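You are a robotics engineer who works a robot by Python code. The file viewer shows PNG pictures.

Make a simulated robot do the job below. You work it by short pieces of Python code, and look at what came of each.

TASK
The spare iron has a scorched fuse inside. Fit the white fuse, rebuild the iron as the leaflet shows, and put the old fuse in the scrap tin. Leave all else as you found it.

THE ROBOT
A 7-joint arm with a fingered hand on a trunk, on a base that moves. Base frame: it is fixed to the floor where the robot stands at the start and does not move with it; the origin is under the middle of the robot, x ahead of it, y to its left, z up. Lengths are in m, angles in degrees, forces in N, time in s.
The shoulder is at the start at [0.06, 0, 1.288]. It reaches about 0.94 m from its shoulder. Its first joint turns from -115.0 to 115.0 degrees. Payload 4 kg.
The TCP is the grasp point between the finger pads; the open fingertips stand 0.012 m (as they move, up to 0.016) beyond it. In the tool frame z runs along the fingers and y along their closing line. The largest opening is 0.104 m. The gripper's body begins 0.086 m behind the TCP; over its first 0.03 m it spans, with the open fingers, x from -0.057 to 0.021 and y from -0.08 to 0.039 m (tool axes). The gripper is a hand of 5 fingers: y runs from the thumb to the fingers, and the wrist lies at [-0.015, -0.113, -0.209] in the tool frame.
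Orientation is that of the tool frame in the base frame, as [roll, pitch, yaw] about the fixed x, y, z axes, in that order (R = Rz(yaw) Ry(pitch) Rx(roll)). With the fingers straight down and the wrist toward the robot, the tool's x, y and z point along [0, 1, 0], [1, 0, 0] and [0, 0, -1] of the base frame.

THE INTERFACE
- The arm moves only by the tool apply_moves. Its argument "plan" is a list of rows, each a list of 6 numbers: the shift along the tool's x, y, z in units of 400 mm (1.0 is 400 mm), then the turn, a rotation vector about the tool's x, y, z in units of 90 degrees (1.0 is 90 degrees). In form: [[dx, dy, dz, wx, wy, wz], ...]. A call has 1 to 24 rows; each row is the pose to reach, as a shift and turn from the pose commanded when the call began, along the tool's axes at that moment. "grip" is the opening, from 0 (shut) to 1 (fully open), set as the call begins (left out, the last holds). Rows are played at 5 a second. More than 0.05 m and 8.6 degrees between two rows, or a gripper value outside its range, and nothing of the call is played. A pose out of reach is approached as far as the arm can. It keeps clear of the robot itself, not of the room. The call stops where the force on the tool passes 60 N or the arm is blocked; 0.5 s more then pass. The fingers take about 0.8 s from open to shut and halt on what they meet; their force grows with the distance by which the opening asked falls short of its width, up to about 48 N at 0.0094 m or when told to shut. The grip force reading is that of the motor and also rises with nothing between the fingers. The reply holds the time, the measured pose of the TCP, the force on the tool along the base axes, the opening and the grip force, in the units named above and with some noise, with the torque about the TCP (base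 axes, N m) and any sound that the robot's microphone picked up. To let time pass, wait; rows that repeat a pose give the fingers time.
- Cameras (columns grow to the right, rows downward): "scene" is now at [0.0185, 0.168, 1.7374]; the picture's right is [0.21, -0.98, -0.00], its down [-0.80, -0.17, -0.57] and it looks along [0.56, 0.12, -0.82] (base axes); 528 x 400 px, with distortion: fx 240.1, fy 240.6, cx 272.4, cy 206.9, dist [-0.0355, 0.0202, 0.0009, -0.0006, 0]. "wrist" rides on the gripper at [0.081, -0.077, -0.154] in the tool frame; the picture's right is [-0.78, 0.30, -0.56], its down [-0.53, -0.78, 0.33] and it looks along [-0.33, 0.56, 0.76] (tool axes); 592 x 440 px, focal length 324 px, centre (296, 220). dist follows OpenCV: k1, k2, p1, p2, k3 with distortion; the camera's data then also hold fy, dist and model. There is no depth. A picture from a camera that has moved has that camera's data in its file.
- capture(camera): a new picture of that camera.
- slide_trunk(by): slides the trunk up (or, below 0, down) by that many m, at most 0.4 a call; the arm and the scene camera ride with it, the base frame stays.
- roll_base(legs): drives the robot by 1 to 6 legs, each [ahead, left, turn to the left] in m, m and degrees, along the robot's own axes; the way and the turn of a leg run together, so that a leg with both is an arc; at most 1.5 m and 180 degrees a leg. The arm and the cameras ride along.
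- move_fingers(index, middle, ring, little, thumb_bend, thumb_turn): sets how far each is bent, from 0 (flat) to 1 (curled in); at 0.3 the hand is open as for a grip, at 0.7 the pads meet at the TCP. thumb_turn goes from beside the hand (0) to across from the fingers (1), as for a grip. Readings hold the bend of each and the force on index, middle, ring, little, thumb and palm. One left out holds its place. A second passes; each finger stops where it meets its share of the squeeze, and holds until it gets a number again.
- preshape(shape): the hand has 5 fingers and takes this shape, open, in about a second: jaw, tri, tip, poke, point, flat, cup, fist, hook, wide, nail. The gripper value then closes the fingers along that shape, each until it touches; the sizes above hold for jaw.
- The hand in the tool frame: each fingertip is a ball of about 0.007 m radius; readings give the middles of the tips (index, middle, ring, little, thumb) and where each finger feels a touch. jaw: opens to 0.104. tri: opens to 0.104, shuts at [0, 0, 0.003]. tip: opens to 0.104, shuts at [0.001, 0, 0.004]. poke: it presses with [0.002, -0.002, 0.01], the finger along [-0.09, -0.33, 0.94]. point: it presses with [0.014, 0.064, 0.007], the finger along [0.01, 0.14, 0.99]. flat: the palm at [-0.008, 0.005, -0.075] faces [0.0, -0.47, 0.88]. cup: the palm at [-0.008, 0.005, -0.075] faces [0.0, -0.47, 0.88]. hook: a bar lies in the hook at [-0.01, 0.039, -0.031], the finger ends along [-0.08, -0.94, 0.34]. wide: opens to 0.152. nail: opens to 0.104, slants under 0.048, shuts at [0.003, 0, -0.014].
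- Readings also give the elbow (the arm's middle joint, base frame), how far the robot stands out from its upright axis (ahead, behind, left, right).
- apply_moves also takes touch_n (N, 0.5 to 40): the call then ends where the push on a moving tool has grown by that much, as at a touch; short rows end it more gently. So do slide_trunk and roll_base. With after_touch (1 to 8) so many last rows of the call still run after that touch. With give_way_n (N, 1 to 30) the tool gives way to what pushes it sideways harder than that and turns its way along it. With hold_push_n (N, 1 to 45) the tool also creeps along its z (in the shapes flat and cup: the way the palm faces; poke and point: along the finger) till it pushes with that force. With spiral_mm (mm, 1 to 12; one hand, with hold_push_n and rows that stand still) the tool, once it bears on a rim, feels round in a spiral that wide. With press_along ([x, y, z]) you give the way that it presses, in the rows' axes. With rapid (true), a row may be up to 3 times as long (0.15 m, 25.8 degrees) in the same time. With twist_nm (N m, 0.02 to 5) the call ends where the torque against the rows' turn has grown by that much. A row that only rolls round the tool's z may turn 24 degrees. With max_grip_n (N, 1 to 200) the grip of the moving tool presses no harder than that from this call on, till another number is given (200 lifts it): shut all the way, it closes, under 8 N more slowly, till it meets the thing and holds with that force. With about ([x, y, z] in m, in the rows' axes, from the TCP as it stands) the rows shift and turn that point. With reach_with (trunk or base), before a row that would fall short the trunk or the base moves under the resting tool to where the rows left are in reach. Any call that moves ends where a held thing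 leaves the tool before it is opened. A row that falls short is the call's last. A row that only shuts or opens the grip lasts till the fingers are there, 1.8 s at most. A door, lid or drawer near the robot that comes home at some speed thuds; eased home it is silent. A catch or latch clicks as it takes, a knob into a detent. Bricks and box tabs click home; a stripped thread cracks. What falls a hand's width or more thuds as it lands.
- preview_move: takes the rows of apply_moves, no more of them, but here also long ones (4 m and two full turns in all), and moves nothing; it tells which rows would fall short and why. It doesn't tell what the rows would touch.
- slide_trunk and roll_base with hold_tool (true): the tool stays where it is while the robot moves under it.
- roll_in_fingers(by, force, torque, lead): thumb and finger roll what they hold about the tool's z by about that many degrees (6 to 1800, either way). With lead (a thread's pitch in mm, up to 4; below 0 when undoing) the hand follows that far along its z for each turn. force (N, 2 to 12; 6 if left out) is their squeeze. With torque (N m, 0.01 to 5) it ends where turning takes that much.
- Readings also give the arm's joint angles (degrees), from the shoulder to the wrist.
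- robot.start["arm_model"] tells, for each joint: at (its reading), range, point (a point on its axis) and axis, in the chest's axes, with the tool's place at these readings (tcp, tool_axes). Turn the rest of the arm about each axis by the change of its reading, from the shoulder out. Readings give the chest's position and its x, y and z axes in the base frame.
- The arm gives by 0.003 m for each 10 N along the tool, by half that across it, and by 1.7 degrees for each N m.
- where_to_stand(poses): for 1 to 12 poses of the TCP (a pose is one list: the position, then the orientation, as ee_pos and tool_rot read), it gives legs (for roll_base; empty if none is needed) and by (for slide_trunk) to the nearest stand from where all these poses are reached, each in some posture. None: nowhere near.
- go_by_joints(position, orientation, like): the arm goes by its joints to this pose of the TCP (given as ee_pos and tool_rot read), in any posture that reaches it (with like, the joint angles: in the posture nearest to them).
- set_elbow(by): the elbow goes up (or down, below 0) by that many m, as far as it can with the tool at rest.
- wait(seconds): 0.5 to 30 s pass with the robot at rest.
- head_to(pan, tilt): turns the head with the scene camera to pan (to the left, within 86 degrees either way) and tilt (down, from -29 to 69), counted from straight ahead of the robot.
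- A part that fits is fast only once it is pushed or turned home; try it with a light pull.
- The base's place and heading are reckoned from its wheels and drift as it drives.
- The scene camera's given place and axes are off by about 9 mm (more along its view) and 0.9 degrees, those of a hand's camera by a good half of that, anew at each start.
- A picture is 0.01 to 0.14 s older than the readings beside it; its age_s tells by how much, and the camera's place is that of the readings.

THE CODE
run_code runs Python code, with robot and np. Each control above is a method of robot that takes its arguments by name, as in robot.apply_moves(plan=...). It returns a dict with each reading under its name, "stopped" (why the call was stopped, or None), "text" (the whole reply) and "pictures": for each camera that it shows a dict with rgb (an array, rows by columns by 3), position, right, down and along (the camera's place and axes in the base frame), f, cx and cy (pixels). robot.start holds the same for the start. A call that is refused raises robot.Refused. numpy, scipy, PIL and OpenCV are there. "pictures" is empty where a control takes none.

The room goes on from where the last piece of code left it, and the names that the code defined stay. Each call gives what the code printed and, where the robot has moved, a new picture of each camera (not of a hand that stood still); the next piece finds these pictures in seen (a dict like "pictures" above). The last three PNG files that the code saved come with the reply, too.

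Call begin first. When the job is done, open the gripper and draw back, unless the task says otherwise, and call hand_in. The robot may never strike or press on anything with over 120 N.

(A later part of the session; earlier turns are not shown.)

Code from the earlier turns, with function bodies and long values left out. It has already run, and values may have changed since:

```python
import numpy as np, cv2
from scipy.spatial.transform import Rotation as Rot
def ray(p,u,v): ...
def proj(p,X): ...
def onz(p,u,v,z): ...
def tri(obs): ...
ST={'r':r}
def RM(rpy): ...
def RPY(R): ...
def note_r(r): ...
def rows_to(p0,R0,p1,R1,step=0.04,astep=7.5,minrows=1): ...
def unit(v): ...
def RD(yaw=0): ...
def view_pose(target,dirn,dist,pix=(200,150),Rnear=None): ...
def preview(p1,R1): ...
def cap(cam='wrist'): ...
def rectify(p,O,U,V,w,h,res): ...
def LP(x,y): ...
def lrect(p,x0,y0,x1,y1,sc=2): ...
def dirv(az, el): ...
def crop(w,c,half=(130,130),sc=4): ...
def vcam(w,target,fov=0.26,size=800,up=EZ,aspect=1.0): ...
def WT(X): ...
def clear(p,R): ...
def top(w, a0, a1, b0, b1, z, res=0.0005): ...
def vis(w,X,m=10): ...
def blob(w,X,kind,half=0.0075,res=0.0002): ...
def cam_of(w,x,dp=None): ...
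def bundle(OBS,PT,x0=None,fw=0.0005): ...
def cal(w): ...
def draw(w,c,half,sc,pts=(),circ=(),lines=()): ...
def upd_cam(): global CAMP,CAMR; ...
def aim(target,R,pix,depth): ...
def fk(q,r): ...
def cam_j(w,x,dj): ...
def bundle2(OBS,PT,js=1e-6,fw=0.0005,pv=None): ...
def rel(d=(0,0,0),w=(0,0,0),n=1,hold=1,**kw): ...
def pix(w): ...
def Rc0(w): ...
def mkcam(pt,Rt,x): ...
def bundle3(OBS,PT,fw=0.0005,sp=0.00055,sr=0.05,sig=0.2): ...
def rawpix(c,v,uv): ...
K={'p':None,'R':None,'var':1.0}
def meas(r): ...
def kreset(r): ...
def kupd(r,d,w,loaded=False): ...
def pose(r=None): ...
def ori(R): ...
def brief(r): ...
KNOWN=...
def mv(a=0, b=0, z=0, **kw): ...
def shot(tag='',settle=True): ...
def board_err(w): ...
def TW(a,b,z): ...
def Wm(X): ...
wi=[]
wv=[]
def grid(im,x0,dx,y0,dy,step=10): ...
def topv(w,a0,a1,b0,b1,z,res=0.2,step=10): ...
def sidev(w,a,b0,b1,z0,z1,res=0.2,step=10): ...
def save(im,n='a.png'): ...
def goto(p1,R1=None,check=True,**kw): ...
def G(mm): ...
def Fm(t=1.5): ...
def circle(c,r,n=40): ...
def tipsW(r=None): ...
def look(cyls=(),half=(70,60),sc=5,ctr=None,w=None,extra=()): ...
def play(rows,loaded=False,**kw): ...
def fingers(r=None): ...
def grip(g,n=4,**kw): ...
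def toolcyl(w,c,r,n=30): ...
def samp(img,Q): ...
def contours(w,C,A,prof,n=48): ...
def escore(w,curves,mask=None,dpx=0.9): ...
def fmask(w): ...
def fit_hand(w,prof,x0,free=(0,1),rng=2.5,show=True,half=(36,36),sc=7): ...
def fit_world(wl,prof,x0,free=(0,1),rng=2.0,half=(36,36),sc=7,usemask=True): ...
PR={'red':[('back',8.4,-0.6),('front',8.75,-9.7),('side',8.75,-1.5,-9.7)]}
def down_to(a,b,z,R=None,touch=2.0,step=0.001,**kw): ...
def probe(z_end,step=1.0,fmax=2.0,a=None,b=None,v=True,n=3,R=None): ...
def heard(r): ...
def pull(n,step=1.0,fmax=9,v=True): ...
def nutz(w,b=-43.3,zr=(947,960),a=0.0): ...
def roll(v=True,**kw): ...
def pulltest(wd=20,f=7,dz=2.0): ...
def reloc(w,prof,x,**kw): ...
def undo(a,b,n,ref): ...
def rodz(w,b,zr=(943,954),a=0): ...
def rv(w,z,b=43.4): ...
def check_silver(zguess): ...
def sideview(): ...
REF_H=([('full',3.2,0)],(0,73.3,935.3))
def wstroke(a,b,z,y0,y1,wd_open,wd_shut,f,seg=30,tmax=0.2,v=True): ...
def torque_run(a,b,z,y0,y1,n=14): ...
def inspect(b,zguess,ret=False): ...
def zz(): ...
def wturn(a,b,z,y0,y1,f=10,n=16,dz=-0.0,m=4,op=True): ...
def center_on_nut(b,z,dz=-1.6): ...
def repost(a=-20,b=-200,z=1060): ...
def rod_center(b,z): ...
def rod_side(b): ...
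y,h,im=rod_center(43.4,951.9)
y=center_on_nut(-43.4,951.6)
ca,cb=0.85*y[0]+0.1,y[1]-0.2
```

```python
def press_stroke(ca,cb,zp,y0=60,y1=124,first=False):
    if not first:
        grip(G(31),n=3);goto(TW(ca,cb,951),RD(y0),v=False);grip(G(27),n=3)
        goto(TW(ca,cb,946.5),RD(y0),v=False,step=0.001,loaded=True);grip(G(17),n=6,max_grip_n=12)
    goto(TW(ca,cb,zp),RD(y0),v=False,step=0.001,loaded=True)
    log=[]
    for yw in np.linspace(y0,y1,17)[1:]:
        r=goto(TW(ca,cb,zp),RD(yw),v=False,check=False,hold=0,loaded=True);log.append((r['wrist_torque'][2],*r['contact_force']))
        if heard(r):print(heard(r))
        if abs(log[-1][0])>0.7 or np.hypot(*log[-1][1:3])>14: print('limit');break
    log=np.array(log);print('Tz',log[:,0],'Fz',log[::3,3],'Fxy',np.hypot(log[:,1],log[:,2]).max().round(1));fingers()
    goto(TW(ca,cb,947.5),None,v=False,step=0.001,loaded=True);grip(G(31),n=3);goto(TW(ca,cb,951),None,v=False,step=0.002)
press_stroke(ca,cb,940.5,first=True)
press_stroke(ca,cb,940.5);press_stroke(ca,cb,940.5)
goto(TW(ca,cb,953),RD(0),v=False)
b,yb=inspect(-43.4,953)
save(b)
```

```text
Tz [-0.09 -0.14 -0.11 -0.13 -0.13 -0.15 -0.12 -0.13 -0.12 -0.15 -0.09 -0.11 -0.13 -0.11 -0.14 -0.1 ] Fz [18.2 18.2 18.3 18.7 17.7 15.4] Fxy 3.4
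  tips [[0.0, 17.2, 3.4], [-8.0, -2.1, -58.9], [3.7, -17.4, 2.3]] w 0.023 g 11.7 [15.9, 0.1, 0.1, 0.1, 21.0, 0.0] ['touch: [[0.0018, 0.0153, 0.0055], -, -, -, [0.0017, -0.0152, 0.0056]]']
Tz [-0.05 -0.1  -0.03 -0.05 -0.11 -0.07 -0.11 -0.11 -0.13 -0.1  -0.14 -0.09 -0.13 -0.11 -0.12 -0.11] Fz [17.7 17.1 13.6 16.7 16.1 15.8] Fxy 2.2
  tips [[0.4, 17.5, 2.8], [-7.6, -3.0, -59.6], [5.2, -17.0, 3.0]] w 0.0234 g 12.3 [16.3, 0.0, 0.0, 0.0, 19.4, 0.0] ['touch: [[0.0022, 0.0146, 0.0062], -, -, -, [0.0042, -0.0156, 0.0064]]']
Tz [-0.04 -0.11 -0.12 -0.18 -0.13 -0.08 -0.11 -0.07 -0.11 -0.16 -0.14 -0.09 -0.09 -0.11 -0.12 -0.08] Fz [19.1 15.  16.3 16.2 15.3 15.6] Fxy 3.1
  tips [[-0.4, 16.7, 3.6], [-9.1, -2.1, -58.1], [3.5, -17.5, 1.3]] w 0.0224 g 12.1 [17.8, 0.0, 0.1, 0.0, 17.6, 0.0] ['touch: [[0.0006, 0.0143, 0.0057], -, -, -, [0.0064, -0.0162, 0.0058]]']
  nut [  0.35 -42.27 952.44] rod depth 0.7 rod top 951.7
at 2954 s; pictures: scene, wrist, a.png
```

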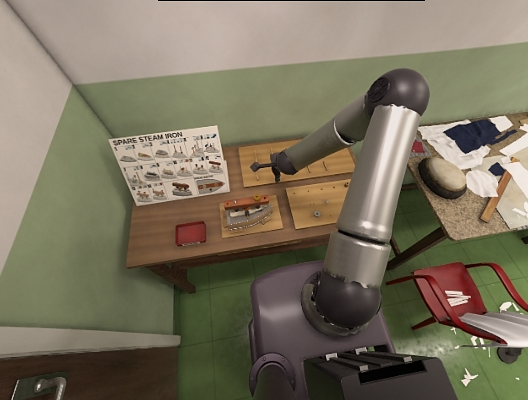

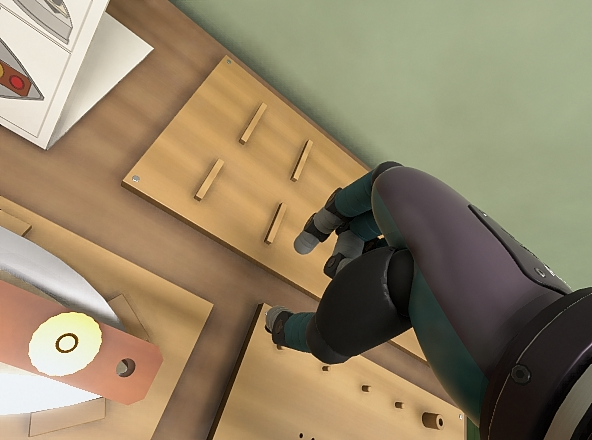

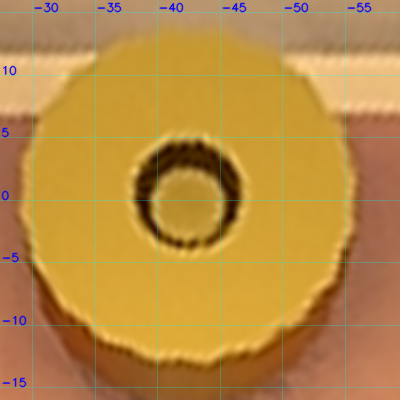

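```python
goto(TW(0,-43.8,980),RD(0),v=False)
y=center_on_nut(-43.4,952.8,dz=0);print(y)
ca,cb=0.85*y[0]+0.1,y[1]-0.2
for i in range(4): press_stroke(ca,cb,937.5,56,126)
goto(TW(ca,cb,953),RD(0),v=False)
b,yb=inspect(-43.4,953)
save(b)
```

```text
[ -0.23 -43.19 952.8 ]
Tz [-0.08 -0.17 -0.12 -0.16 -0.19 -0.12 -0.16 -0.17 -0.17 -0.17 -0.17 -0.18 -0.2  -0.19 -0.16 -0.14] Fz [22.9 21.3 20.4 22.9 20.6 23.6] Fxy 4.2
  tips [[-0.1, 16.3, 3.0], [-7.9, -2.3, -59.7], [9.8, -16.7, 1.6]] w 0.0252 g 12.4 [18.8, 0.0, 0.0, 0.0, 26.6, 0.0] ['touch: [[0.0009, 0.0139, 0.0056], -, -, -, [0.0058, -0.0149, 0.0062]]']
Tz [-0.08 -0.15 -0.12 -0.14 -0.05 -0.14 -0.16 -0.13 -0.16 -0.12 -0.15 -0.14 -0.16 -0.12 -0.18 -0.16] Fz [22.6 20.4 20.8 20.2 20.3 20.9] Fxy 2.8
  tips [[0.5, 17.0, 3.3], [-8.2, -2.1, -59.5], [3.9, -17.1, 2.2]] w 0.0268 g 12.0 [18.9, 0.0, 0.1, 0.0, 24.2, 0.0] ['touch: [[0.002, 0.0151, 0.0047], -, -, -, [0.0022, -0.016, 0.0059]]']
Tz [-0.09 -0.12 -0.12 -0.16 -0.12 -0.1  -0.15 -0.16 -0.16 -0.18 -0.16 -0.13 -0.16 -0.21 -0.15 -0.14] Fz [21.9 21.7 20.6 21.4 20.9 21.8] Fxy 4.0
  tips [[0.3, 16.5, 3.7], [-8.1, -1.6, -59.2], [6.7, -16.7, 1.6]] w 0.0261 g 11.7 [20.3, 0.1, 0.0, 0.0, 25.0, 0.1] ['touch: [[0.0024, 0.0147, 0.0049], -, -, -, [0.0057, -0.0153, 0.0058]]']
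Tz [-0.17 -0.19 -0.17 -0.14 -0.2  -0.18 -0.21 -0.21 -0.2  -0.22 -0.2  -0.22 -0.2  -0.19 -0.22 -0.16] Fz [25.  23.1 23.2 23.5 23.7 23.5] Fxy 3.8
  tips [[0.3, 15.8, 3.6], [-7.5, -2.7, -57.0], [6.8, -16.7, 2.2]] w 0.0226 g 12.0 [24.1, 0.0, 0.0, 0.0, 27.3, 0.0] ['touch: [[0.0021, 0.0145, 0.0062], -, -, -, [0.0059, -0.0154, 0.0071]]']
  nut [ -0.95 -42.67 952.83] rod depth 1.0 rod top 951.8
at 3073 s; pictures: scene, wrist, a.png
```

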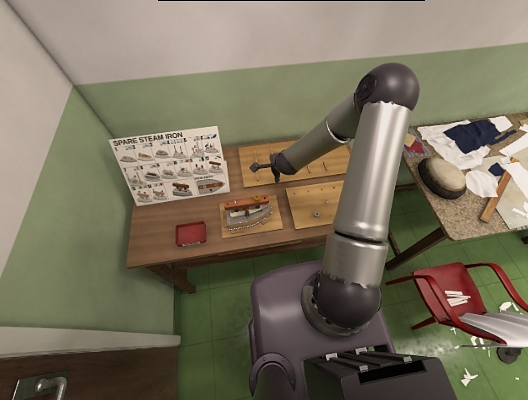

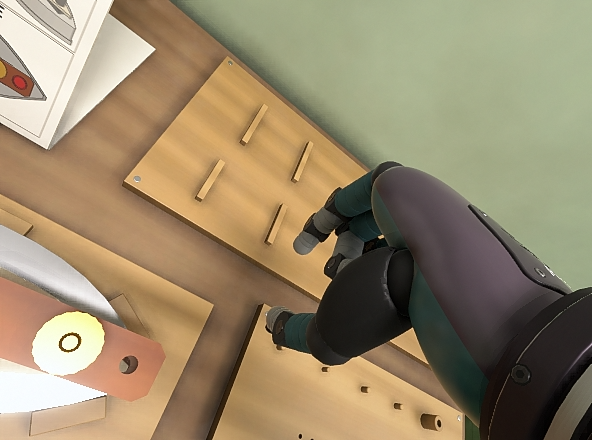

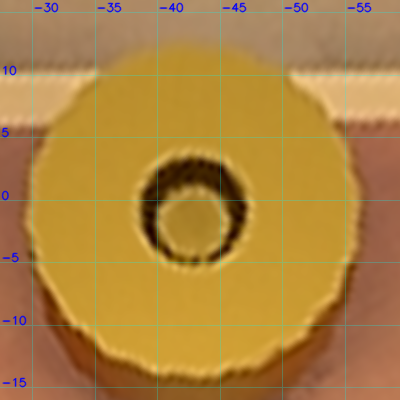

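```python
goto(TW(0,-43.8,980),RD(0),v=False)
y=center_on_nut(-43.4,953.3,dz=0);print(y)
ca,cb=0.85*y[0]+0.1,y[1]-0.2
for i in range(4): press_stroke(ca,cb,937.5,56,126)
goto(TW(ca,cb,953),RD(0),v=False)
b,yb=inspect(-43.4,954)
save(b)
```

```text
[  0.03 -43.2  953.3 ]
Tz [-0.12 -0.14 -0.15 -0.16 -0.17 -0.18 -0.13 -0.16 -0.13 -0.17 -0.16 -0.2  -0.19 -0.17 -0.18 -0.19] Fz [21.5 21.8 22.7 21.5 20.6 20.2] Fxy 3.1
  tips [[0.1, 16.4, 3.9], [-9.5, -3.6, -58.2], [6.6, -17.2, 1.4]] w 0.0224 g 12.2 [23.9, 0.0, 0.1, 0.1, 25.2, 0.0] ['touch: [[0.0023, 0.0154, 0.0058], -, -, -, [0.0072, -0.0158, 0.0062]]']
Tz [-0.06 -0.11 -0.1  -0.15 -0.17 -0.16 -0.13 -0.08 -0.06 -0.13 -0.16 -0.09 -0.15 -0.19  0.04  0.04] Fz [21.1 21.6 20.  18.7 21.5 22.3] Fxy 7.5
  tips [[1.0, 11.2, 2.0], [-8.3, -1.0, -59.5], [7.1, -11.6, 1.4]] w 0.0202 g 12.0 [18.2, 0.1, 0.1, 0.1, 26.3, 0.0] ['touch: [[0.0006, 0.01, 0.0054], -, -, -, [0.0059, -0.011, 0.0059]]']
Tz [-0.04 -0.14 -0.04 -0.05 -0.12 -0.18 -0.13 -0.15 -0.09 -0.15 -0.19 -0.17 -0.15 -0.17 -0.17 -0.12] Fz [21.6 22.6 21.8 20.  20.9 21.5] Fxy 2.1
  tips [[0.4, 17.2, 2.5], [-7.9, -2.5, -58.7], [5.0, -17.1, 2.0]] w 0.0257 g 12.1 [24.3, 0.0, 0.0, 0.0, 27.3, 0.0] ['touch: [[0.0021, 0.0149, 0.0069], -, -, -, [0.0054, -0.0163, 0.007]]']
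Tz [-0.04 -0.05 -0.12 -0.14 -0.03 -0.1  -0.15 -0.13 -0.06 -0.14 -0.17 -0.17 -0.18 -0.2  -0.22 -0.18] Fz [26.7 20.9 21.6 20.6 20.6 20.5] Fxy 3.1
  tips [[0.2, 15.7, 2.1], [-7.8, -1.7, -58.9], [9.7, -13.3, 0.9]] w 0.0256 g 12.4 [21.9, 0.0, 0.1, 0.0, 24.6, 0.0] ['touch: [[0.0016, 0.0151, 0.0059], -, -, -, [0.0079, -0.0121, 0.0036]]']
  nut [ -0.61 -43.76 953.77] rod depth 1.8 rod top 952.0
at 3197 s; pictures: scene, wrist, a.png
```

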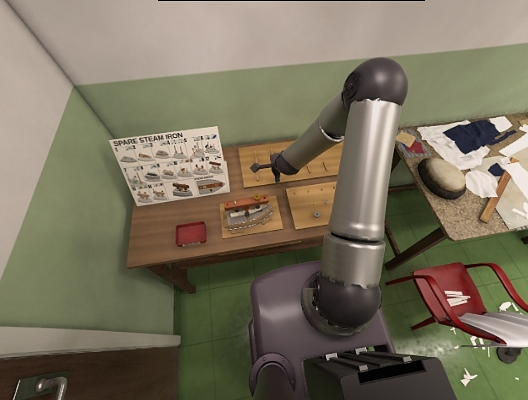

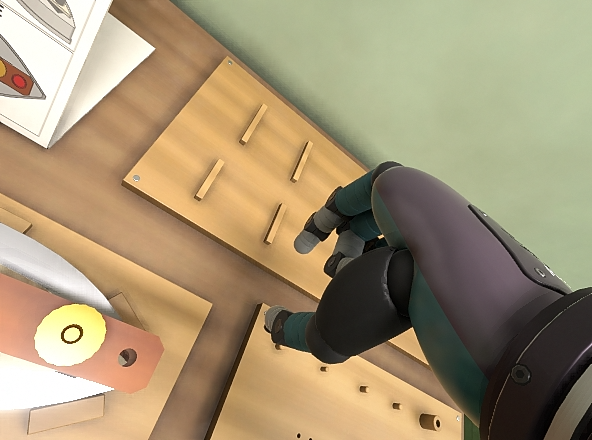

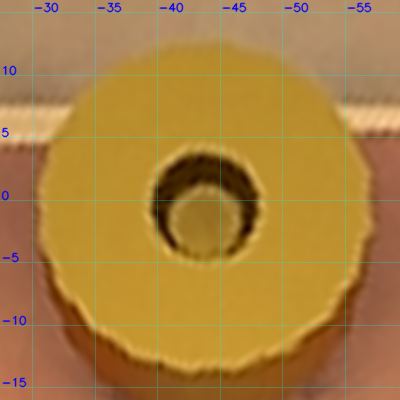

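```python
goto(TW(0,-43.8,980),RD(0),v=False);w=shot()
print('yellow hole',fit_world(w,*REF_H,usemask=False,rng=5)[0],'red hole',fit_world(w,[('full',4.25,0)],(0,-73,935.8),rng=5)[0],'valve',fit_world(w,[('full',7.5,0)],(-32.8,3.5,900.6),usemask=False,rng=4)[0])
def center_on_nut(b,z,dz=-1.6,rng=5):
    goto(TW(0,b-0.4,972),RD(0),step=0.006,v=False);w=shot()
    y,_=fit_world(w,PR['nut'],(0,b,z),rng=rng)
    down_to(y[0]+0.2,0.7*y[1]+0.3*b-0.45,z+dz,RD(0),touch=3,step=0.004,v=False);return y
y=center_on_nut(-43.4,954.3);print(y)
for i in range(2):
    r=roll(by=-330,force=7);mv(z=0.8,v=False)
b,yb=inspect(-43.4,956)
goto(TW(-30,-80,1020),RD(0),v=False);goto(*wi[2],v=False);w=shot();goto(TW(-30,-80,1020),RD(0),v=False)
save(np.hstack([b,topv(w,-70,70,-130,100,820,0.35)]))
```

```text
yellow hole [ -1.28  73.96 935.3 ] red hole [  4.42 -72.42 935.8 ] valve [-30.88   3.03 900.6 ]
[  2.94 -43.87 954.3 ]
stop None | cmd [  3.2 -44.1 952.7] meas [  3.1 -44.  952.7] [ 0.18 -0.12 -0.1 ] | F [-0.4  0.   0. ] T [0.04, 0.02, 0.01] | w 0.0333 g 0.1 [0.1, 0.0, 0.1, 0.1, 0.1, 0.1] ['fingers rolled: -329.0', 'strokes: 9']
stop None | cmd [  3.1 -44.1 953.4] meas [  3.4 -44.3 953.7] [ 0.17 -0.12 -0.  ] | F [-0.2 -0.1  0.2] T [-0.01, -0.01, -0.02] | w 0.0319 g 0.1 [0.0, 0.1, 0.1, 0.0, 0.0, 0.0] ['fingers rolled: -332.0', 'strokes: 9']
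  nut [ -0.66 -43.83 953.64] rod depth 1.6 rod top 952.0
at 3257 s; pictures: scene, wrist, a.png
```

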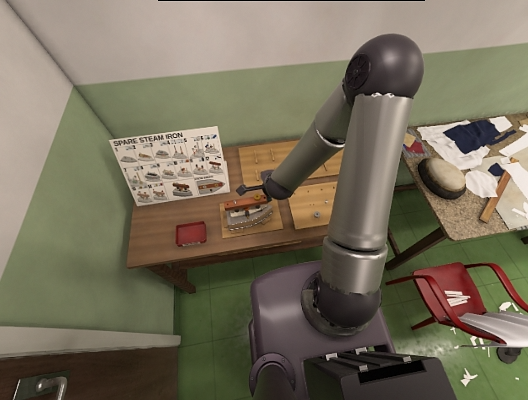

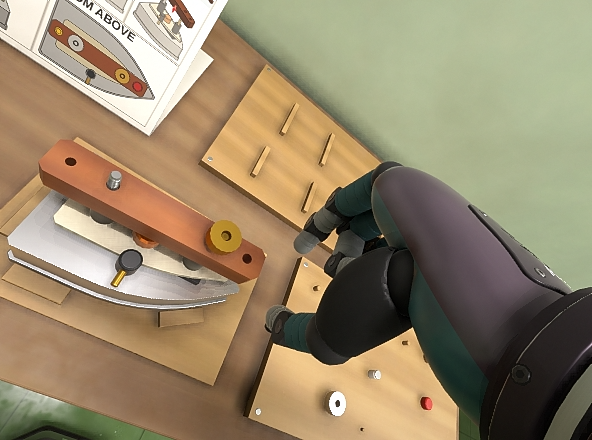

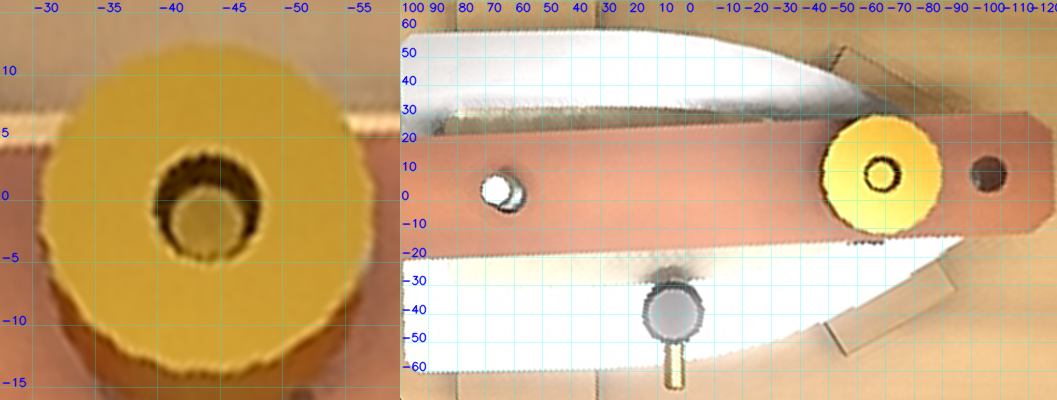

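```python
def press_stroke(ca,cb,zp,y0=56,y1=128,f=9,wd=19):
    grip(G(31),n=3);goto(TW(ca,cb,951),RD(y0),v=False);grip(G(28),n=3)
    goto(TW(ca,cb,947),RD(y0),v=False,step=0.001,loaded=True);grip(G(wd),n=5,max_grip_n=f)
    goto(TW(ca,cb,zp),RD(y0),v=False,step=0.001,loaded=True)
    log=[]
    for yw in np.linspace(y0,y1,10)[1:]:
        r=goto(TW(ca,cb,zp),RD(yw),v=False,check=False,hold=0,loaded=True,astep=4.5);log.append((r['wrist_torque'][2],*r['contact_force']))
        if heard(r):print(heard(r))
        if abs(log[-1][0])>0.6 or np.hypot(*log[-1][1:3])>12: print('limit');break
    log=np.array(log);t=np.array(r['fingertips'])*1000
    print('  Tz %.3f Fz %.1f Fxy %.1f tips y %.1f %.1f'%(log[2:,0].mean(),log[:,3].mean(),np.hypot(log[:,1],log[:,2]).max(),t[0,1],t[4,1]),r['finger forces'][0],r['finger forces'][4])
    goto(TW(ca,cb,947.5),None,v=False,step=0.001,loaded=True);grip(G(31),n=3);goto(TW(ca,cb,951),None,v=False,step=0.002)
goto(TW(2,-43.8,980),RD(0),v=False)
y=center_on_nut(-43.4,954.3,dz=0);print(y)
ca,cb=y[0]+0.1,y[1]-0.1
for i in range(7): press_stroke(ca,cb,944)
goto(TW(ca,cb,955),RD(0),v=False)
b,yb=inspect(-43.4,955.5)
save(b)
```

```text
[  3.34 -44.46 954.3 ]
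  Tz -0.069 Fz 8.7 Fxy 1.6 tips y 16.7 -17.6 11.4 10.2
  Tz -0.056 Fz 8.4 Fxy 2.2 tips y 16.9 -17.6 12.6 10.4
  Tz -0.100 Fz 9.5 Fxy 6.5 tips y 17.7 -14.5 17.8 5.3
  Tz -0.057 Fz 9.3 Fxy 3.9 tips y 16.0 -18.1 15.7 8.4
  Tz -0.086 Fz 7.4 Fxy 5.9 tips y 16.9 -15.1 16.7 4.0
  Tz -0.073 Fz 10.8 Fxy 1.6 tips y 16.9 -17.2 16.8 10.3
  Tz -0.056 Fz 10.0 Fxy 2.9 tips y 16.1 -16.0 14.3 9.0
  nut [  0.87 -42.39 953.73] rod depth 1.7 rod top 952.0
at 3424 s; pictures: scene, wrist, a.png
```

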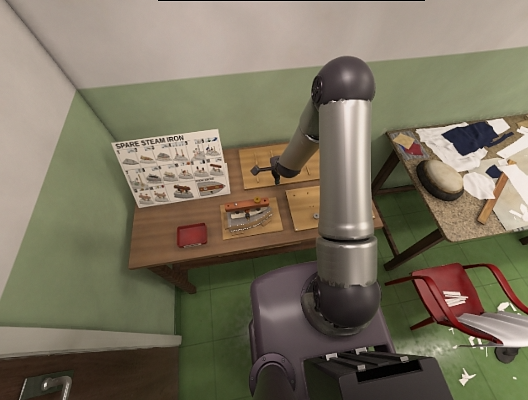

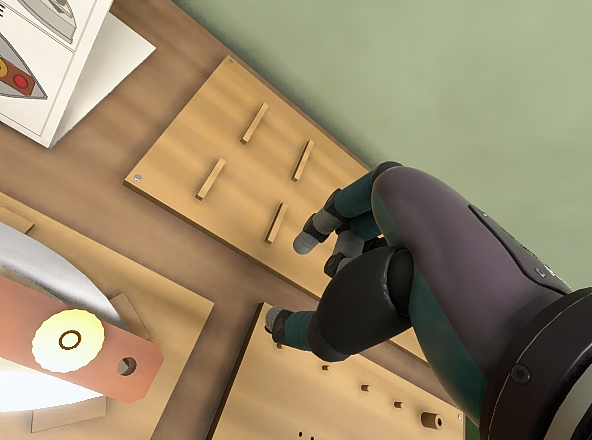

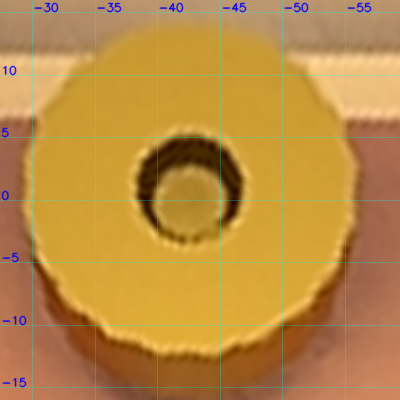

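```python
goto(TW(2,-43.8,980),RD(0),v=False)
y=center_on_nut(-43.4,954.3,dz=-1.5);print(y)
ca,cb=y[0]+0.1,y[1]-0.1
TMAX=[0.1]
for i in range(2): wturn(ca,cb,952.5,90,-10,f=9,dz=-1.5,n=16)
for i in range(8): press_stroke(ca,cb,941,f=11,wd=18)
goto(TW(ca,cb,955),RD(0),v=False)
b,yb=inspect(-43.4,955.5)
save(b)
```

```text
[ -1.16 -43.13 954.3 ]
  z 952.5 yaw 90>-10 Tz [-0.008  0.005  0.018  0.018] Fz 2.4 F [ 3.1 -0.2  2.6] 0.02
  z 952.5 yaw 90>-10 Tz [0.015 0.022 0.025 0.015] Fz 2.2 F [ 2.4 -0.8  2.8] 0.022
  Tz -0.127 Fz 15.9 Fxy 5.1 tips y 15.8 -17.5 13.5 21.7
  Tz -0.113 Fz 15.4 Fxy 2.0 tips y 15.8 -18.0 15.0 19.6
  Tz -0.141 Fz 14.1 Fxy 4.8 tips y 13.9 -17.4 9.1 21.3
  Tz -0.099 Fz 13.9 Fxy 1.7 tips y 15.5 -18.2 18.5 21.3
  Tz -0.083 Fz 14.8 Fxy 2.8 tips y 16.8 -17.5 16.1 17.5
  Tz -0.066 Fz 14.9 Fxy 7.8 tips y 10.8 -9.7 7.2 14.8
  Tz -0.094 Fz 15.7 Fxy 1.6 tips y 16.4 -18.2 20.2 18.1
  Tz -0.103 Fz 16.4 Fxy 2.6 tips y 15.7 -17.7 17.7 17.5
  nut [ -0.33 -42.49 954.06] rod depth 1.7 rod top 952.4
at 3668 s; pictures: scene, wrist, a.png
```

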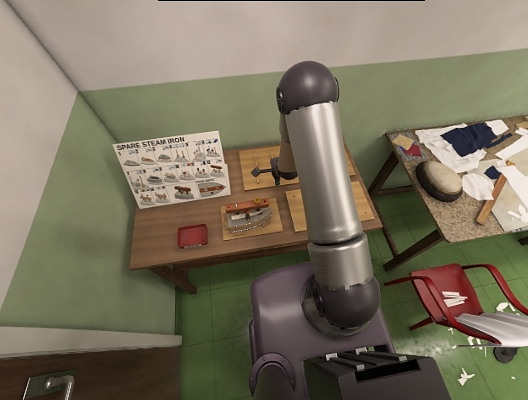

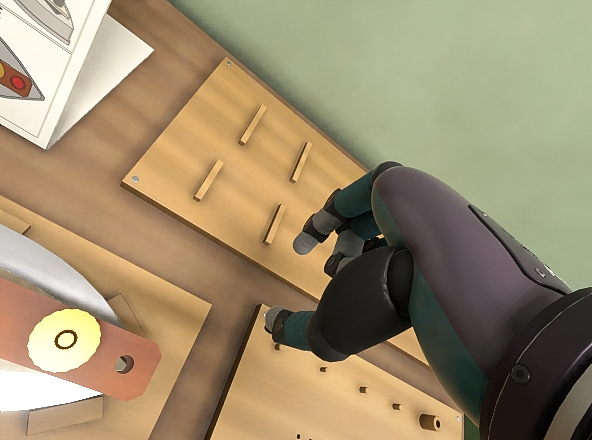

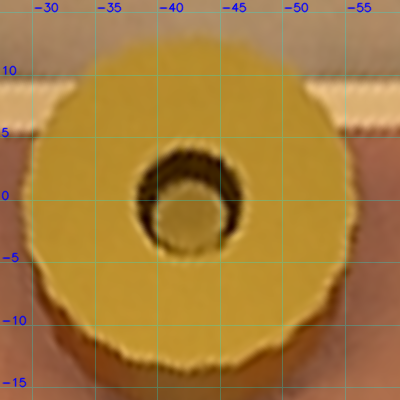

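```python
print(ST['r']['chest position'],ST['r']['robot x, y, heading'])
goto(TW(0,-43.8,980),RD(0),v=False)
y=center_on_nut(-43.4,954.3,dz=-1.5);print(y)
ca,cb=y[0]+0.1,y[1]-0.1
for i in range(4): wturn(ca,cb,952.5-0.3*i,90,-20,f=9,dz=-1.5,n=16)
goto(TW(ca,cb,955),RD(0),v=False)
b,yb=inspect(-43.4,953)
goto(TW(0,-43.8,980),RD(0),v=False)
y=center_on_nut(-43.4,yb[2]+0.3,dz=0);print(y)
ca,cb=y[0]+0.1,y[1]-0.1
for i in range(8): press_stroke(ca,cb,937.5,f=12,wd=17)
goto(TW(ca,cb,955),RD(0),v=False)
b2,yb=inspect(-43.4,954.5)
save(np.hstack([b,b2]))
```

```text
[0.2066, 0.2312, 1.3209] [0.1991, 0.2288, -14.9]
[  0.73 -43.64 954.3 ]
  z 952.5 yaw 90>-20 Tz [0.002 0.008 0.025 0.018] Fz 1.8 F [0.8 0.9 2.5] 0.0203
  z 952.2 yaw 90>-20 Tz [0.005 0.035 0.018 0.017] Fz -0.1 F [-2.4 -1.1  0.1] 0.0206
  z 951.9 yaw 90>-20 Tz [0.022 0.025 0.015 0.012] Fz 0.6 F [-0.7 -1.3 -0.1] 0.0216
  z 951.6 yaw 90>-20 Tz [0.008 0.022 0.015 0.015] Fz 0.2 F [0.9 1.5 0. ] 0.0232
  nut [ -0.06 -43.09 952.78] rod depth 2.0 rod top 950.8
[ -0.32 -43.68 953.08]
  Tz -0.140 Fz 20.4 Fxy 3.0 tips y 16.2 -18.0 22.9 24.4
  Tz -0.081 Fz 17.2 Fxy 9.7 tips y 15.0 -15.8 29.7 10.5
  Tz -0.149 Fz 23.5 Fxy 3.8 tips y 16.9 -16.1 21.4 24.2
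stop stopped in row 2: the force on the tool passed its limit at 65 N (the readings are from after the stop); the commanded pose is now the measured one | cmd [ -0.1 -43.7 946.7] meas [ -0.1 -43.7 946.7] [119.47   0.09  -0.05] | F [-0.1 -0.4  1. ] T [0.01, 0.05, 0.0] | w 0.0227 g 12.0 [15.7, 0.0, 0.0, 0.0, 12.5, 0.0] ['touch: [[0.0016, 0.0135, 0.0036], -, -, -, [0.0018, -0.0125, 0.0033]]', 'stops so far: 1, the hardest at 65 N', 'stopped in row 2: the force on the tool passed its limit at 65 N (the readings are from after the stop); the commanded pose is now the measured one']
Traceback (most recent call last):
  File "code91", line 8, in press_stroke
    r=goto(TW(ca,cb,zp),RD(yw),v=False,check=False,hold=0,loaded=True,astep=4.5);log.append((r['wrist_torque'][2],*r['contact_force']))
  File "code28", line 8, in goto
    return _goto(p1,R1,**kw)
  File "code23", line 59, in goto
    r=play(rows,loaded,**kw)
  File "code30", line 8, in play
    brief(r);raise RuntimeError('stopped')
             ^^^^^^^^^^^^^^^^^^^^^^^^^^^^^
RuntimeError: stopped
at 3860 s; hardest force stop 65 N; pictures: scene, wrist
```

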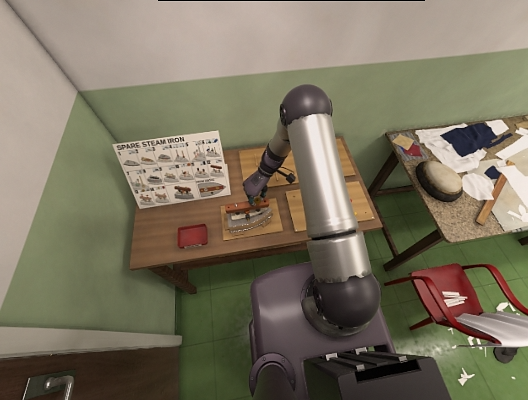

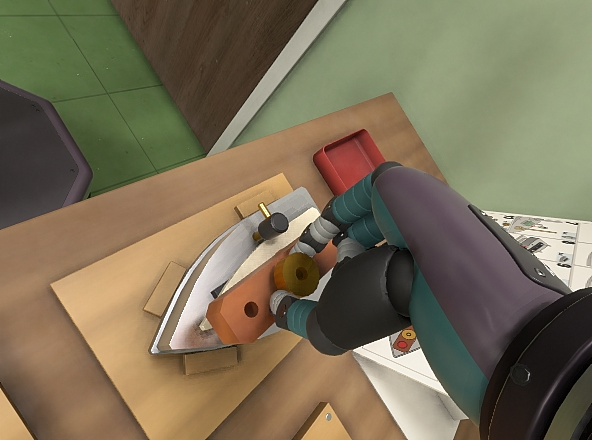

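```python
grip(G(33),n=4);goto(TW(ca,cb,958),None,v=False,step=0.003);goto(TW(ca,cb,960),RD(0),v=False)
b2,yb=inspect(-43.4,954)
w=sideview()
save(np.hstack([b2,sidev(w,0,-100,100,880,960,0.2)]))
save(np.vstack([sidev(q,-50,-90,70,800,865,0.16) for q in(wv[1],w)]),'b.png')
```

```text
nut [ -1.12 -42.69 953.48] rod depth 1.5 rod top 952.0
at 3879 s; pictures: scene, wrist, a.png, b.png
```

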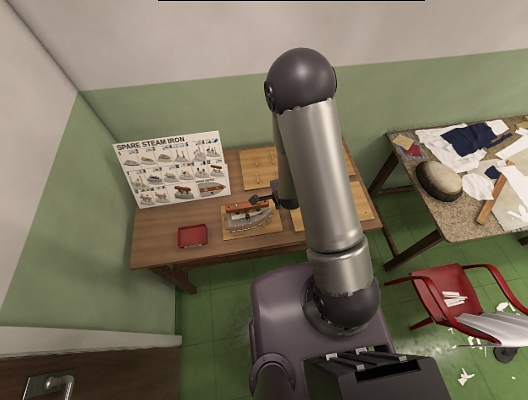

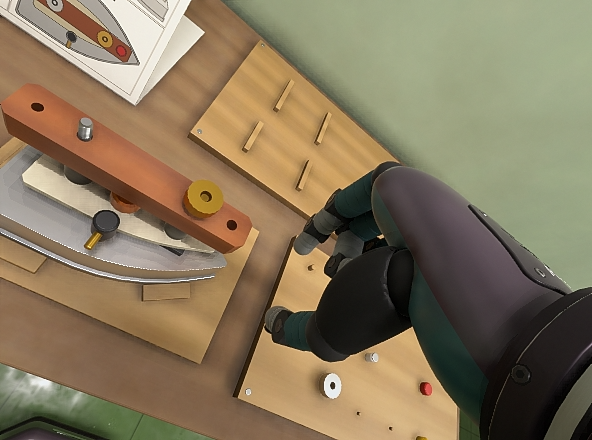

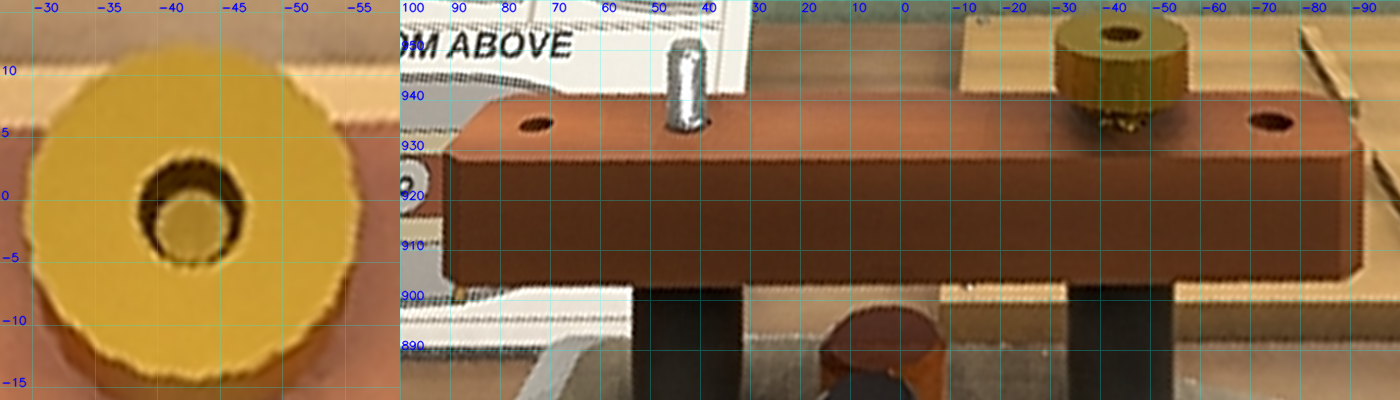

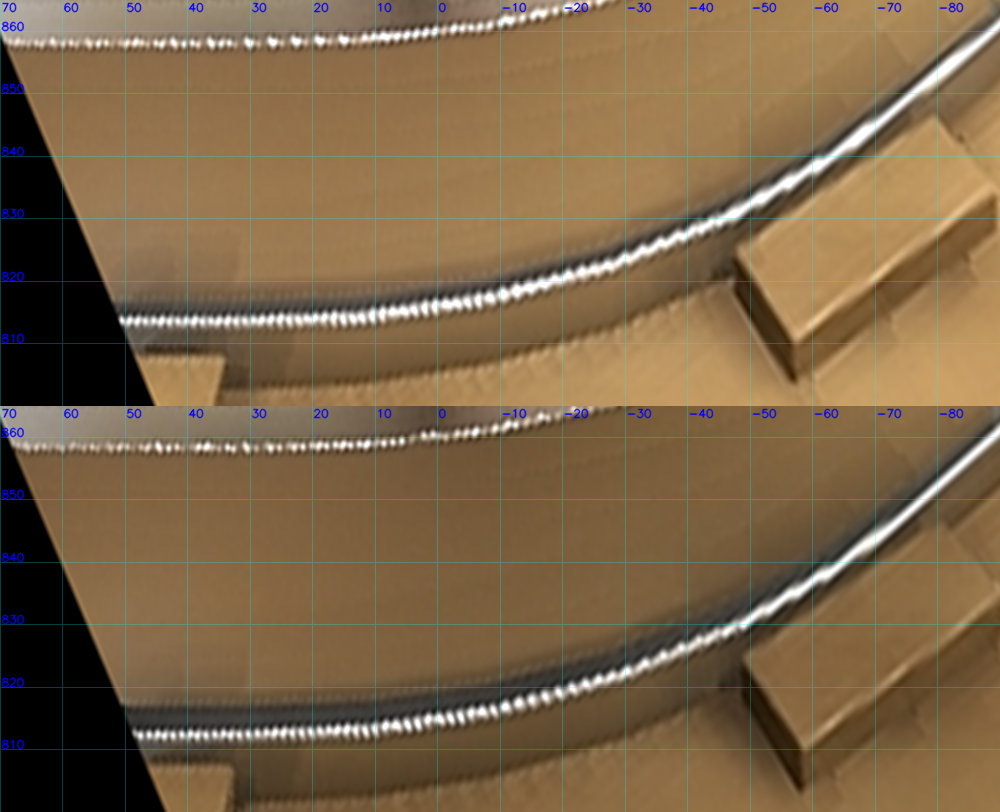

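```python
def path(poses,hold=1,loaded=True,**kw):
    p0,R0=pose()
    rows=[(R0.T@(p-p0),Rot.from_matrix(R0.T@R).as_rotvec(degrees=True)) for p,R in poses]
    return play(rows+[rows[-1]]*hold,loaded,**kw)
def footpose(a,b,z,psi,th=22,q=(-2.5,0.9,3.5)):
    R=RD(psi)@Rot.from_rotvec([0,th,0],degrees=True).as_matrix()
    return TW(a,b,z)-R@np.array(q)/1000,R
pp,RR=footpose(0,-43.4,980,143);print(RR[:,0],Wm(pp))
repost()
goto(TW(0,-43.8,990),RD(0),v=False);ST['r']=robot.preshape(shape='jaw');grip(G(34),n=5,max_grip_n=10)
goto(TW(0,-43.8,975),RD(0),v=False);w=shot();y,_=fit_world(w,PR['nut'],(0,-43.4,954.3),rng=4);print(y)
goto(TW(0,-43.8,990),RD(70),v=False);goto(*footpose(y[0],y[1],985,143),v=False)
goto(*footpose(y[0],y[1],968,143),v=False);w2=shot()
y,a=fit_world([w,w2],PR['nut'],y,free=(0,1,2),half=(60,50),sc=5);print(y,ST['r']['joint angles'])
print(Wm(tipsW()))
save(a[:,600:])
```

```text
[-0.7171 -0.5878  0.3746] [  0.1 -44.7 984.2]
None [49.9, 48.1, 46.1, 126.9, 38.7, -27.3, -68.0] [0.3705, -0.022, 1.5522] [ -20.4 -199.7 1060. ]
[ -1.2  -42.64 954.3 ]
[ -0.21 -44.04 951.74] [1.9, 80.5, 30.8, 57.1, -14.2, 86.4, -115.2]
[[-25.  -34.6 971.1]
 [-15.6 -23.  964.5]
 [ -6.6  -8.3 960.4]
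 [  4.2   7.4 967. ]
 [ 17.9 -59.5 969.2]]
at 3896 s; pictures: scene, wrist, a.png
```

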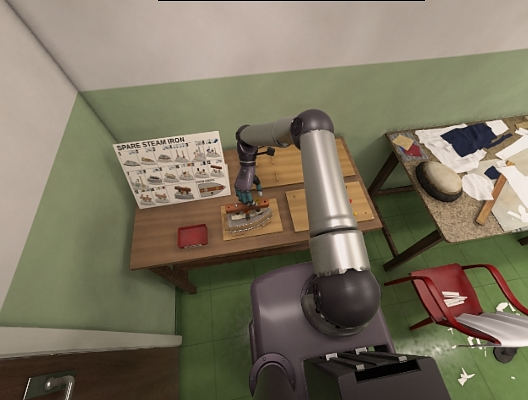

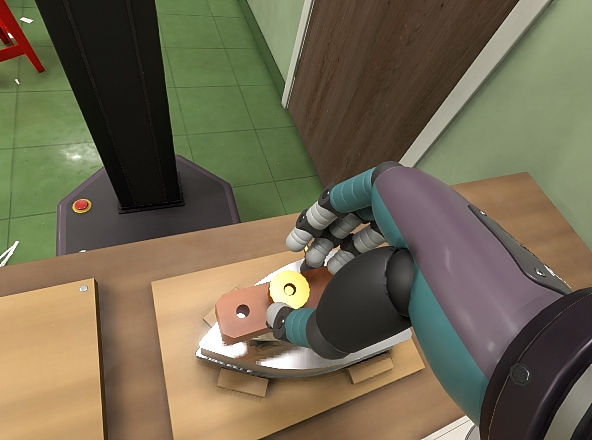

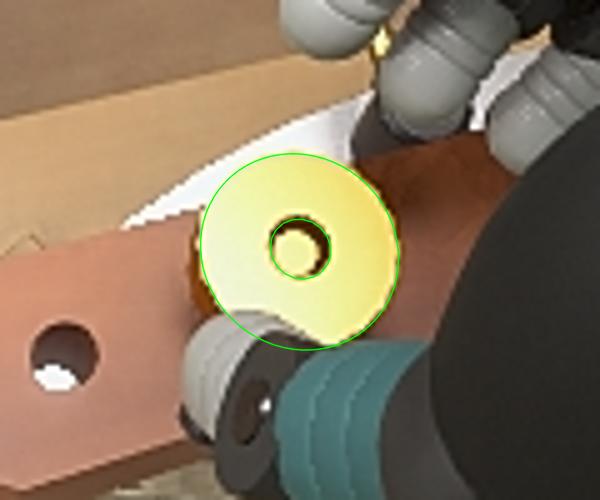

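```python
na,nb=-0.6,-43.5
goto(*footpose(na,nb,960,146,17),v=False);grip(G(30),n=4)
z=956.0
while z>944:
    z-=1.0;goto(*footpose(na,nb,z,146,17),v=False,loaded=True,check=False);F=Fm(0.6);print(z,F,ST['r']['finger forces'])
    if F[2]>6.5:break
ZF=z
r=grip(G(19),n=6,max_grip_n=10);print(Fm(),ST['r']['finger forces'],ST['r']['grip_width']);print(Wm(tipsW()));fingers()
save(look([],half=(60,50),sc=5))
```

```text
955.0 [-0.11  0.26  0.  ] [0.0, 0.1, 0.0, 0.0, 0.1, 0.1]
954.0 [-0.17  0.09  0.18] [0.0, 0.0, 0.0, 0.0, 0.1, 0.2]
953.0 [-0.02 -0.07 -0.17] [0.0, 0.0, 0.1, 0.0, 0.0, 0.1]
952.0 [-0.04 -0.03 -0.47] [0.0, 0.0, 0.1, 0.0, 0.0, 0.0]
951.0 [-0.17  0.07 -0.19] [0.0, 0.0, 0.1, 0.1, 0.0, 0.0]
950.0 [0.25 0.65 0.64] [0.0, 0.1, 0.7, 0.0, 0.0, 0.1]
949.0 [-0.22  0.22  2.2 ] [0.1, 0.0, 2.4, 0.0, 0.1, 0.0]
948.0 [-0.3  -0.18  4.86] [0.0, 0.0, 5.2, 0.0, 0.1, 0.1]
947.0 [-0.02 -1.16  7.  ] [0.0, 0.1, 6.9, 0.0, 0.0, 0.1]
[-0.02 -0.45  6.06] [3.6, 1.6, 6.4, 0.0, 8.1, 0.0] 0.0213
[[-18.4 -41.6 948.5]
 [ -8.9 -27.8 944.9]
 [  1.7 -15.5 943.4]
 [ 11.3   0.6 949.8]
 [ 14.2 -56.6 947.9]]
  tips [[5.9, 16.7, 4.6], [-11.1, 16.5, 3.2], [0.3, -18.7, 3.3]] w 0.0213 g 10.3 [3.6, 1.6, 6.4, 0.0, 8.1, 0.0] ['touch: [[0.0035, 0.0134, 0.0035], [-0.0083, 0.0128, 0.0038], [-0.0308, 0.0136, 0.0073], -, [0.001, -0.0124, 0.0036]]', 'stops so far: 1, the hardest at 65 N']
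at 3914 s; pictures: scene, wrist, a.png
```

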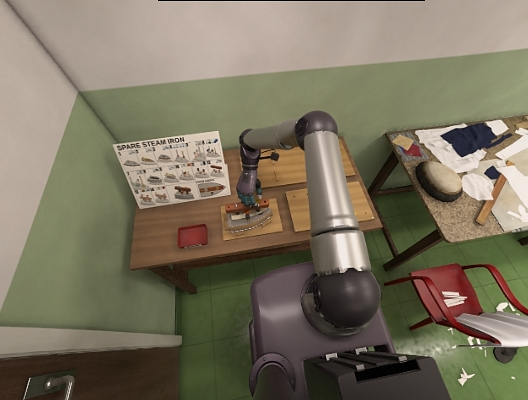

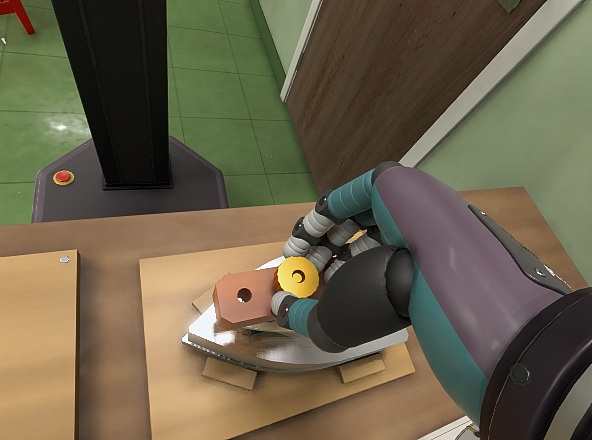

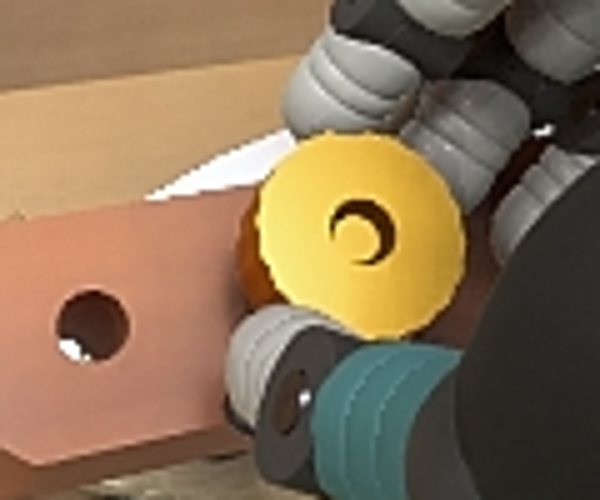

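```python
KNOWN.add('stops so far')
def foot_stroke(z,th,p0=130,p1=172,f=9):
    path([footpose(na,nb,z+dz,K_psi[0],th) for dz in(2,4,5)],grip=G(29))
    path([footpose(na,nb,z+5,ps,th) for ps in np.linspace(K_psi[0],p0,8)[1:]],loaded=False)
    path([footpose(na,nb,z+dz,p0,th) for dz in(4,3,2,1,0)])
    grip(G(19),n=4,max_grip_n=f)
    log=[]
    for seg in np.linspace(p0,p1,13)[1:].reshape(3,4):
        r=path([footpose(na,nb,z,ps,th) for ps in seg],hold=0);log.append((r['wrist_torque'][2],*r['contact_force'],r['finger forces'][2]))
        if heard(r):print(heard(r))
    K_psi[0]=p1
    log=np.array(log);print('  Tz %.3f Fz %.1f ring %.1f Fxy %.1f'%(log[:,0].mean(),log[:,3].mean(),log[:,4].mean(),np.hypot(log[:,1],log[:,2]).max()),r['finger forces'],Wm(tipsW())[2])
    return log
def nutpic(z): 
    w=shot();return draw(w,proj(w,TW(na,nb,z)),(14,14),12)
K_psi=[146]
a=nutpic(953.5)
path([footpose(na,nb,947+dz,146,17) for dz in(2,4,5)],grip=G(29));goto(*footpose(na,nb,954,146,22),v=False)
for i in range(8):
    log=foot_stroke(948,22)
    if log[:,3].max()>16 or np.hypot(log[:,1],log[:,2]).max()>9:break
path([footpose(na,nb,948+dz,172,22) for dz in(2,4,5)],grip=G(29));goto(*footpose(na,nb,954,146,22),v=False);goto(*footpose(na,nb,952,146,17),v=False);K_psi=[146]
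save(np.hstack([a,nutpic(954)]))
```

```text
Tz -0.057 Fz 5.6 ring 4.3 Fxy 2.5 [4.5, 2.7, 4.3, 0.1, 6.9, 0.0] [ -7.8 -16.9 943.5]
  Tz -0.077 Fz 6.7 ring 4.0 Fxy 1.7 [5.7, 3.2, 4.1, 0.1, 8.0, 0.0] [ -6.2 -18.7 943.3]
  Tz -0.030 Fz 5.5 ring 3.5 Fxy 2.8 [5.4, 1.5, 3.4, 0.1, 7.0, 0.1] [ -8.3 -16.5 942.4]
  Tz -0.057 Fz 5.3 ring 4.1 Fxy 1.6 [1.5, 1.0, 3.6, 0.0, 1.5, 0.0] [ -4.2 -18.3 942.8]
  Tz -0.053 Fz 6.6 ring 5.4 Fxy 1.8 [4.5, 2.1, 5.0, 0.0, 5.3, 0.0] [ -8.1 -17.6 943.3]
  Tz -0.053 Fz 6.4 ring 5.4 Fxy 1.4 [6.4, 2.7, 6.9, 0.0, 6.8, 0.0] [ -4.9 -17.5 941.9]
  Tz -0.050 Fz 5.3 ring 4.0 Fxy 1.2 [5.7, 2.3, 4.8, 0.0, 6.5, 0.0] [ -6.  -17.6 942.8]
  Tz -0.030 Fz 5.0 ring 3.9 Fxy 1.7 [4.2, 3.7, 3.8, 0.0, 7.0, 0.0] [ -8.3 -17.1 941.8]
at 4002 s; pictures: scene, wrist, a.png
```

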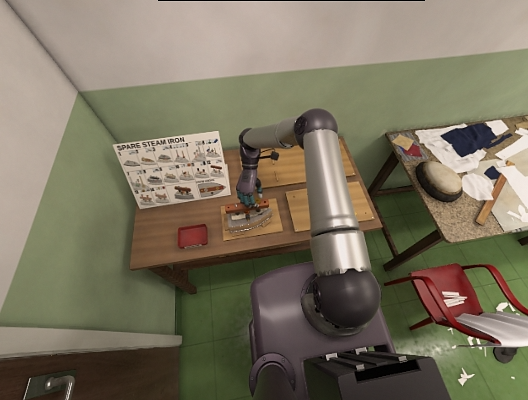

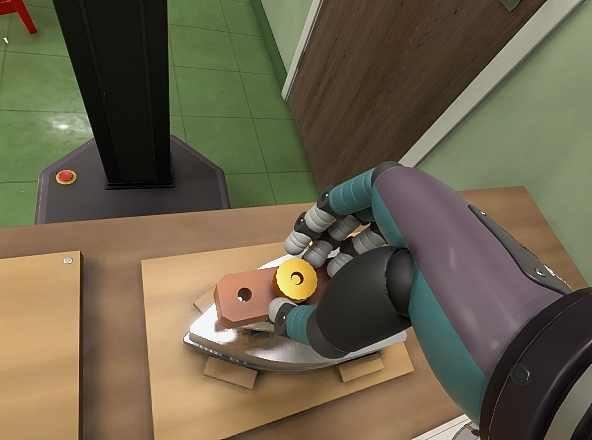

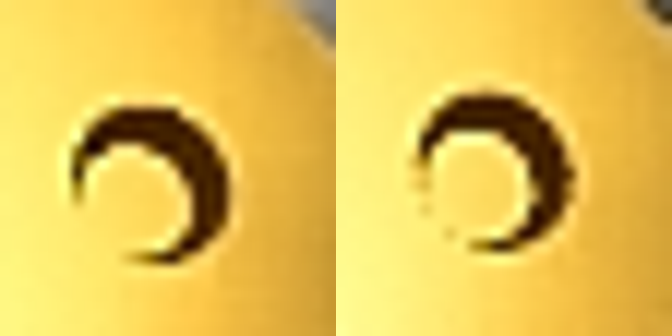

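```python
def series(n,z,th,f=9):
    goto(*footpose(na,nb,z+6,146,th),v=False)
    for i in range(n):
        log=foot_stroke(z,th,f=f)
        if log[:,3].max()>19 or np.hypot(log[:,1],log[:,2]).max()>9:break
    path([footpose(na,nb,z+dz,172,th) for dz in(2,4,6,8)],grip=G(29));goto(*footpose(na,nb,z+8,146,th),v=False);goto(*footpose(na,nb,max(z+6,952),146,17),v=False);K_psi[0]=146
def foot_stroke(z,th,p0=130,p1=172,f=9):
    path([footpose(na,nb,z+dz,K_psi[0],th) for dz in(2.5,5,7)],grip=G(29))
    path([footpose(na,nb,z+7,ps,th) for ps in np.linspace(K_psi[0],p0,8)[1:]],loaded=False)
    path([footpose(na,nb,z+dz,p0,th) for dz in(5,4,3,2,1,0)])
    grip(G(18),n=4,max_grip_n=f)
    log=[]
    for seg in np.linspace(p0,p1,13)[1:].reshape(3,4):
        r=path([footpose(na,nb,z,ps,th) for ps in seg],hold=0);log.append((r['wrist_torque'][2],*r['contact_force'],r['finger forces'][2]))
        if heard(r):print(heard(r))
    K_psi[0]=p1
    log=np.array(log);print('  Tz %.3f Fz %.1f ring %.1f Fxy %.1f'%(log[:,0].mean(),log[:,3].mean(),log[:,4].mean(),np.hypot(log[:,1],log[:,2]).max()),r['finger forces'],Wm(tipsW())[2])
    return log
a=nutpic(954)
series(8,945.3,22)
save(np.hstack([a,nutpic(954)]))
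```

```text
Tz -0.057 Fz 9.9 ring 7.3 Fxy 2.0 [4.2, 4.1, 7.9, 0.0, 7.2, 0.0] [ -4.5 -18.2 940.3]
  Tz -0.063 Fz 9.8 ring 6.7 Fxy 1.3 [5.3, 4.2, 6.9, 0.0, 7.8, 0.1] [ -4.9 -18.6 939.9]
  Tz -0.060 Fz 9.3 ring 7.4 Fxy 2.0 [5.1, 3.2, 7.8, 0.0, 6.8, 0.0] [ -6.8 -17.9 941.5]
  Tz -0.070 Fz 9.7 ring 6.3 Fxy 1.1 [4.9, 3.6, 6.8, 0.1, 6.8, 0.1] [ -5.4 -18.2 940.4]
  Tz -0.053 Fz 8.8 ring 6.5 Fxy 1.9 [5.6, 3.3, 7.1, 0.0, 7.0, 0.1] [ -6.2 -17.8 940.2]
  Tz -0.070 Fz 9.4 ring 6.7 Fxy 1.6 [4.5, 4.6, 7.3, 0.1, 7.2, 0.0] [ -4.8 -17.7 940.6]
  Tz -0.057 Fz 8.9 ring 6.7 Fxy 1.9 [4.5, 3.8, 7.5, 0.1, 7.3, 0.1] [ -7.  -17.5 941.2]
  Tz -0.073 Fz 10.9 ring 8.5 Fxy 2.3 [3.6, 4.8, 8.2, 0.0, 7.2, 0.1] [ -4.9 -18.2 941.2]
at 4092 s; pictures: scene, wrist, a.png
```

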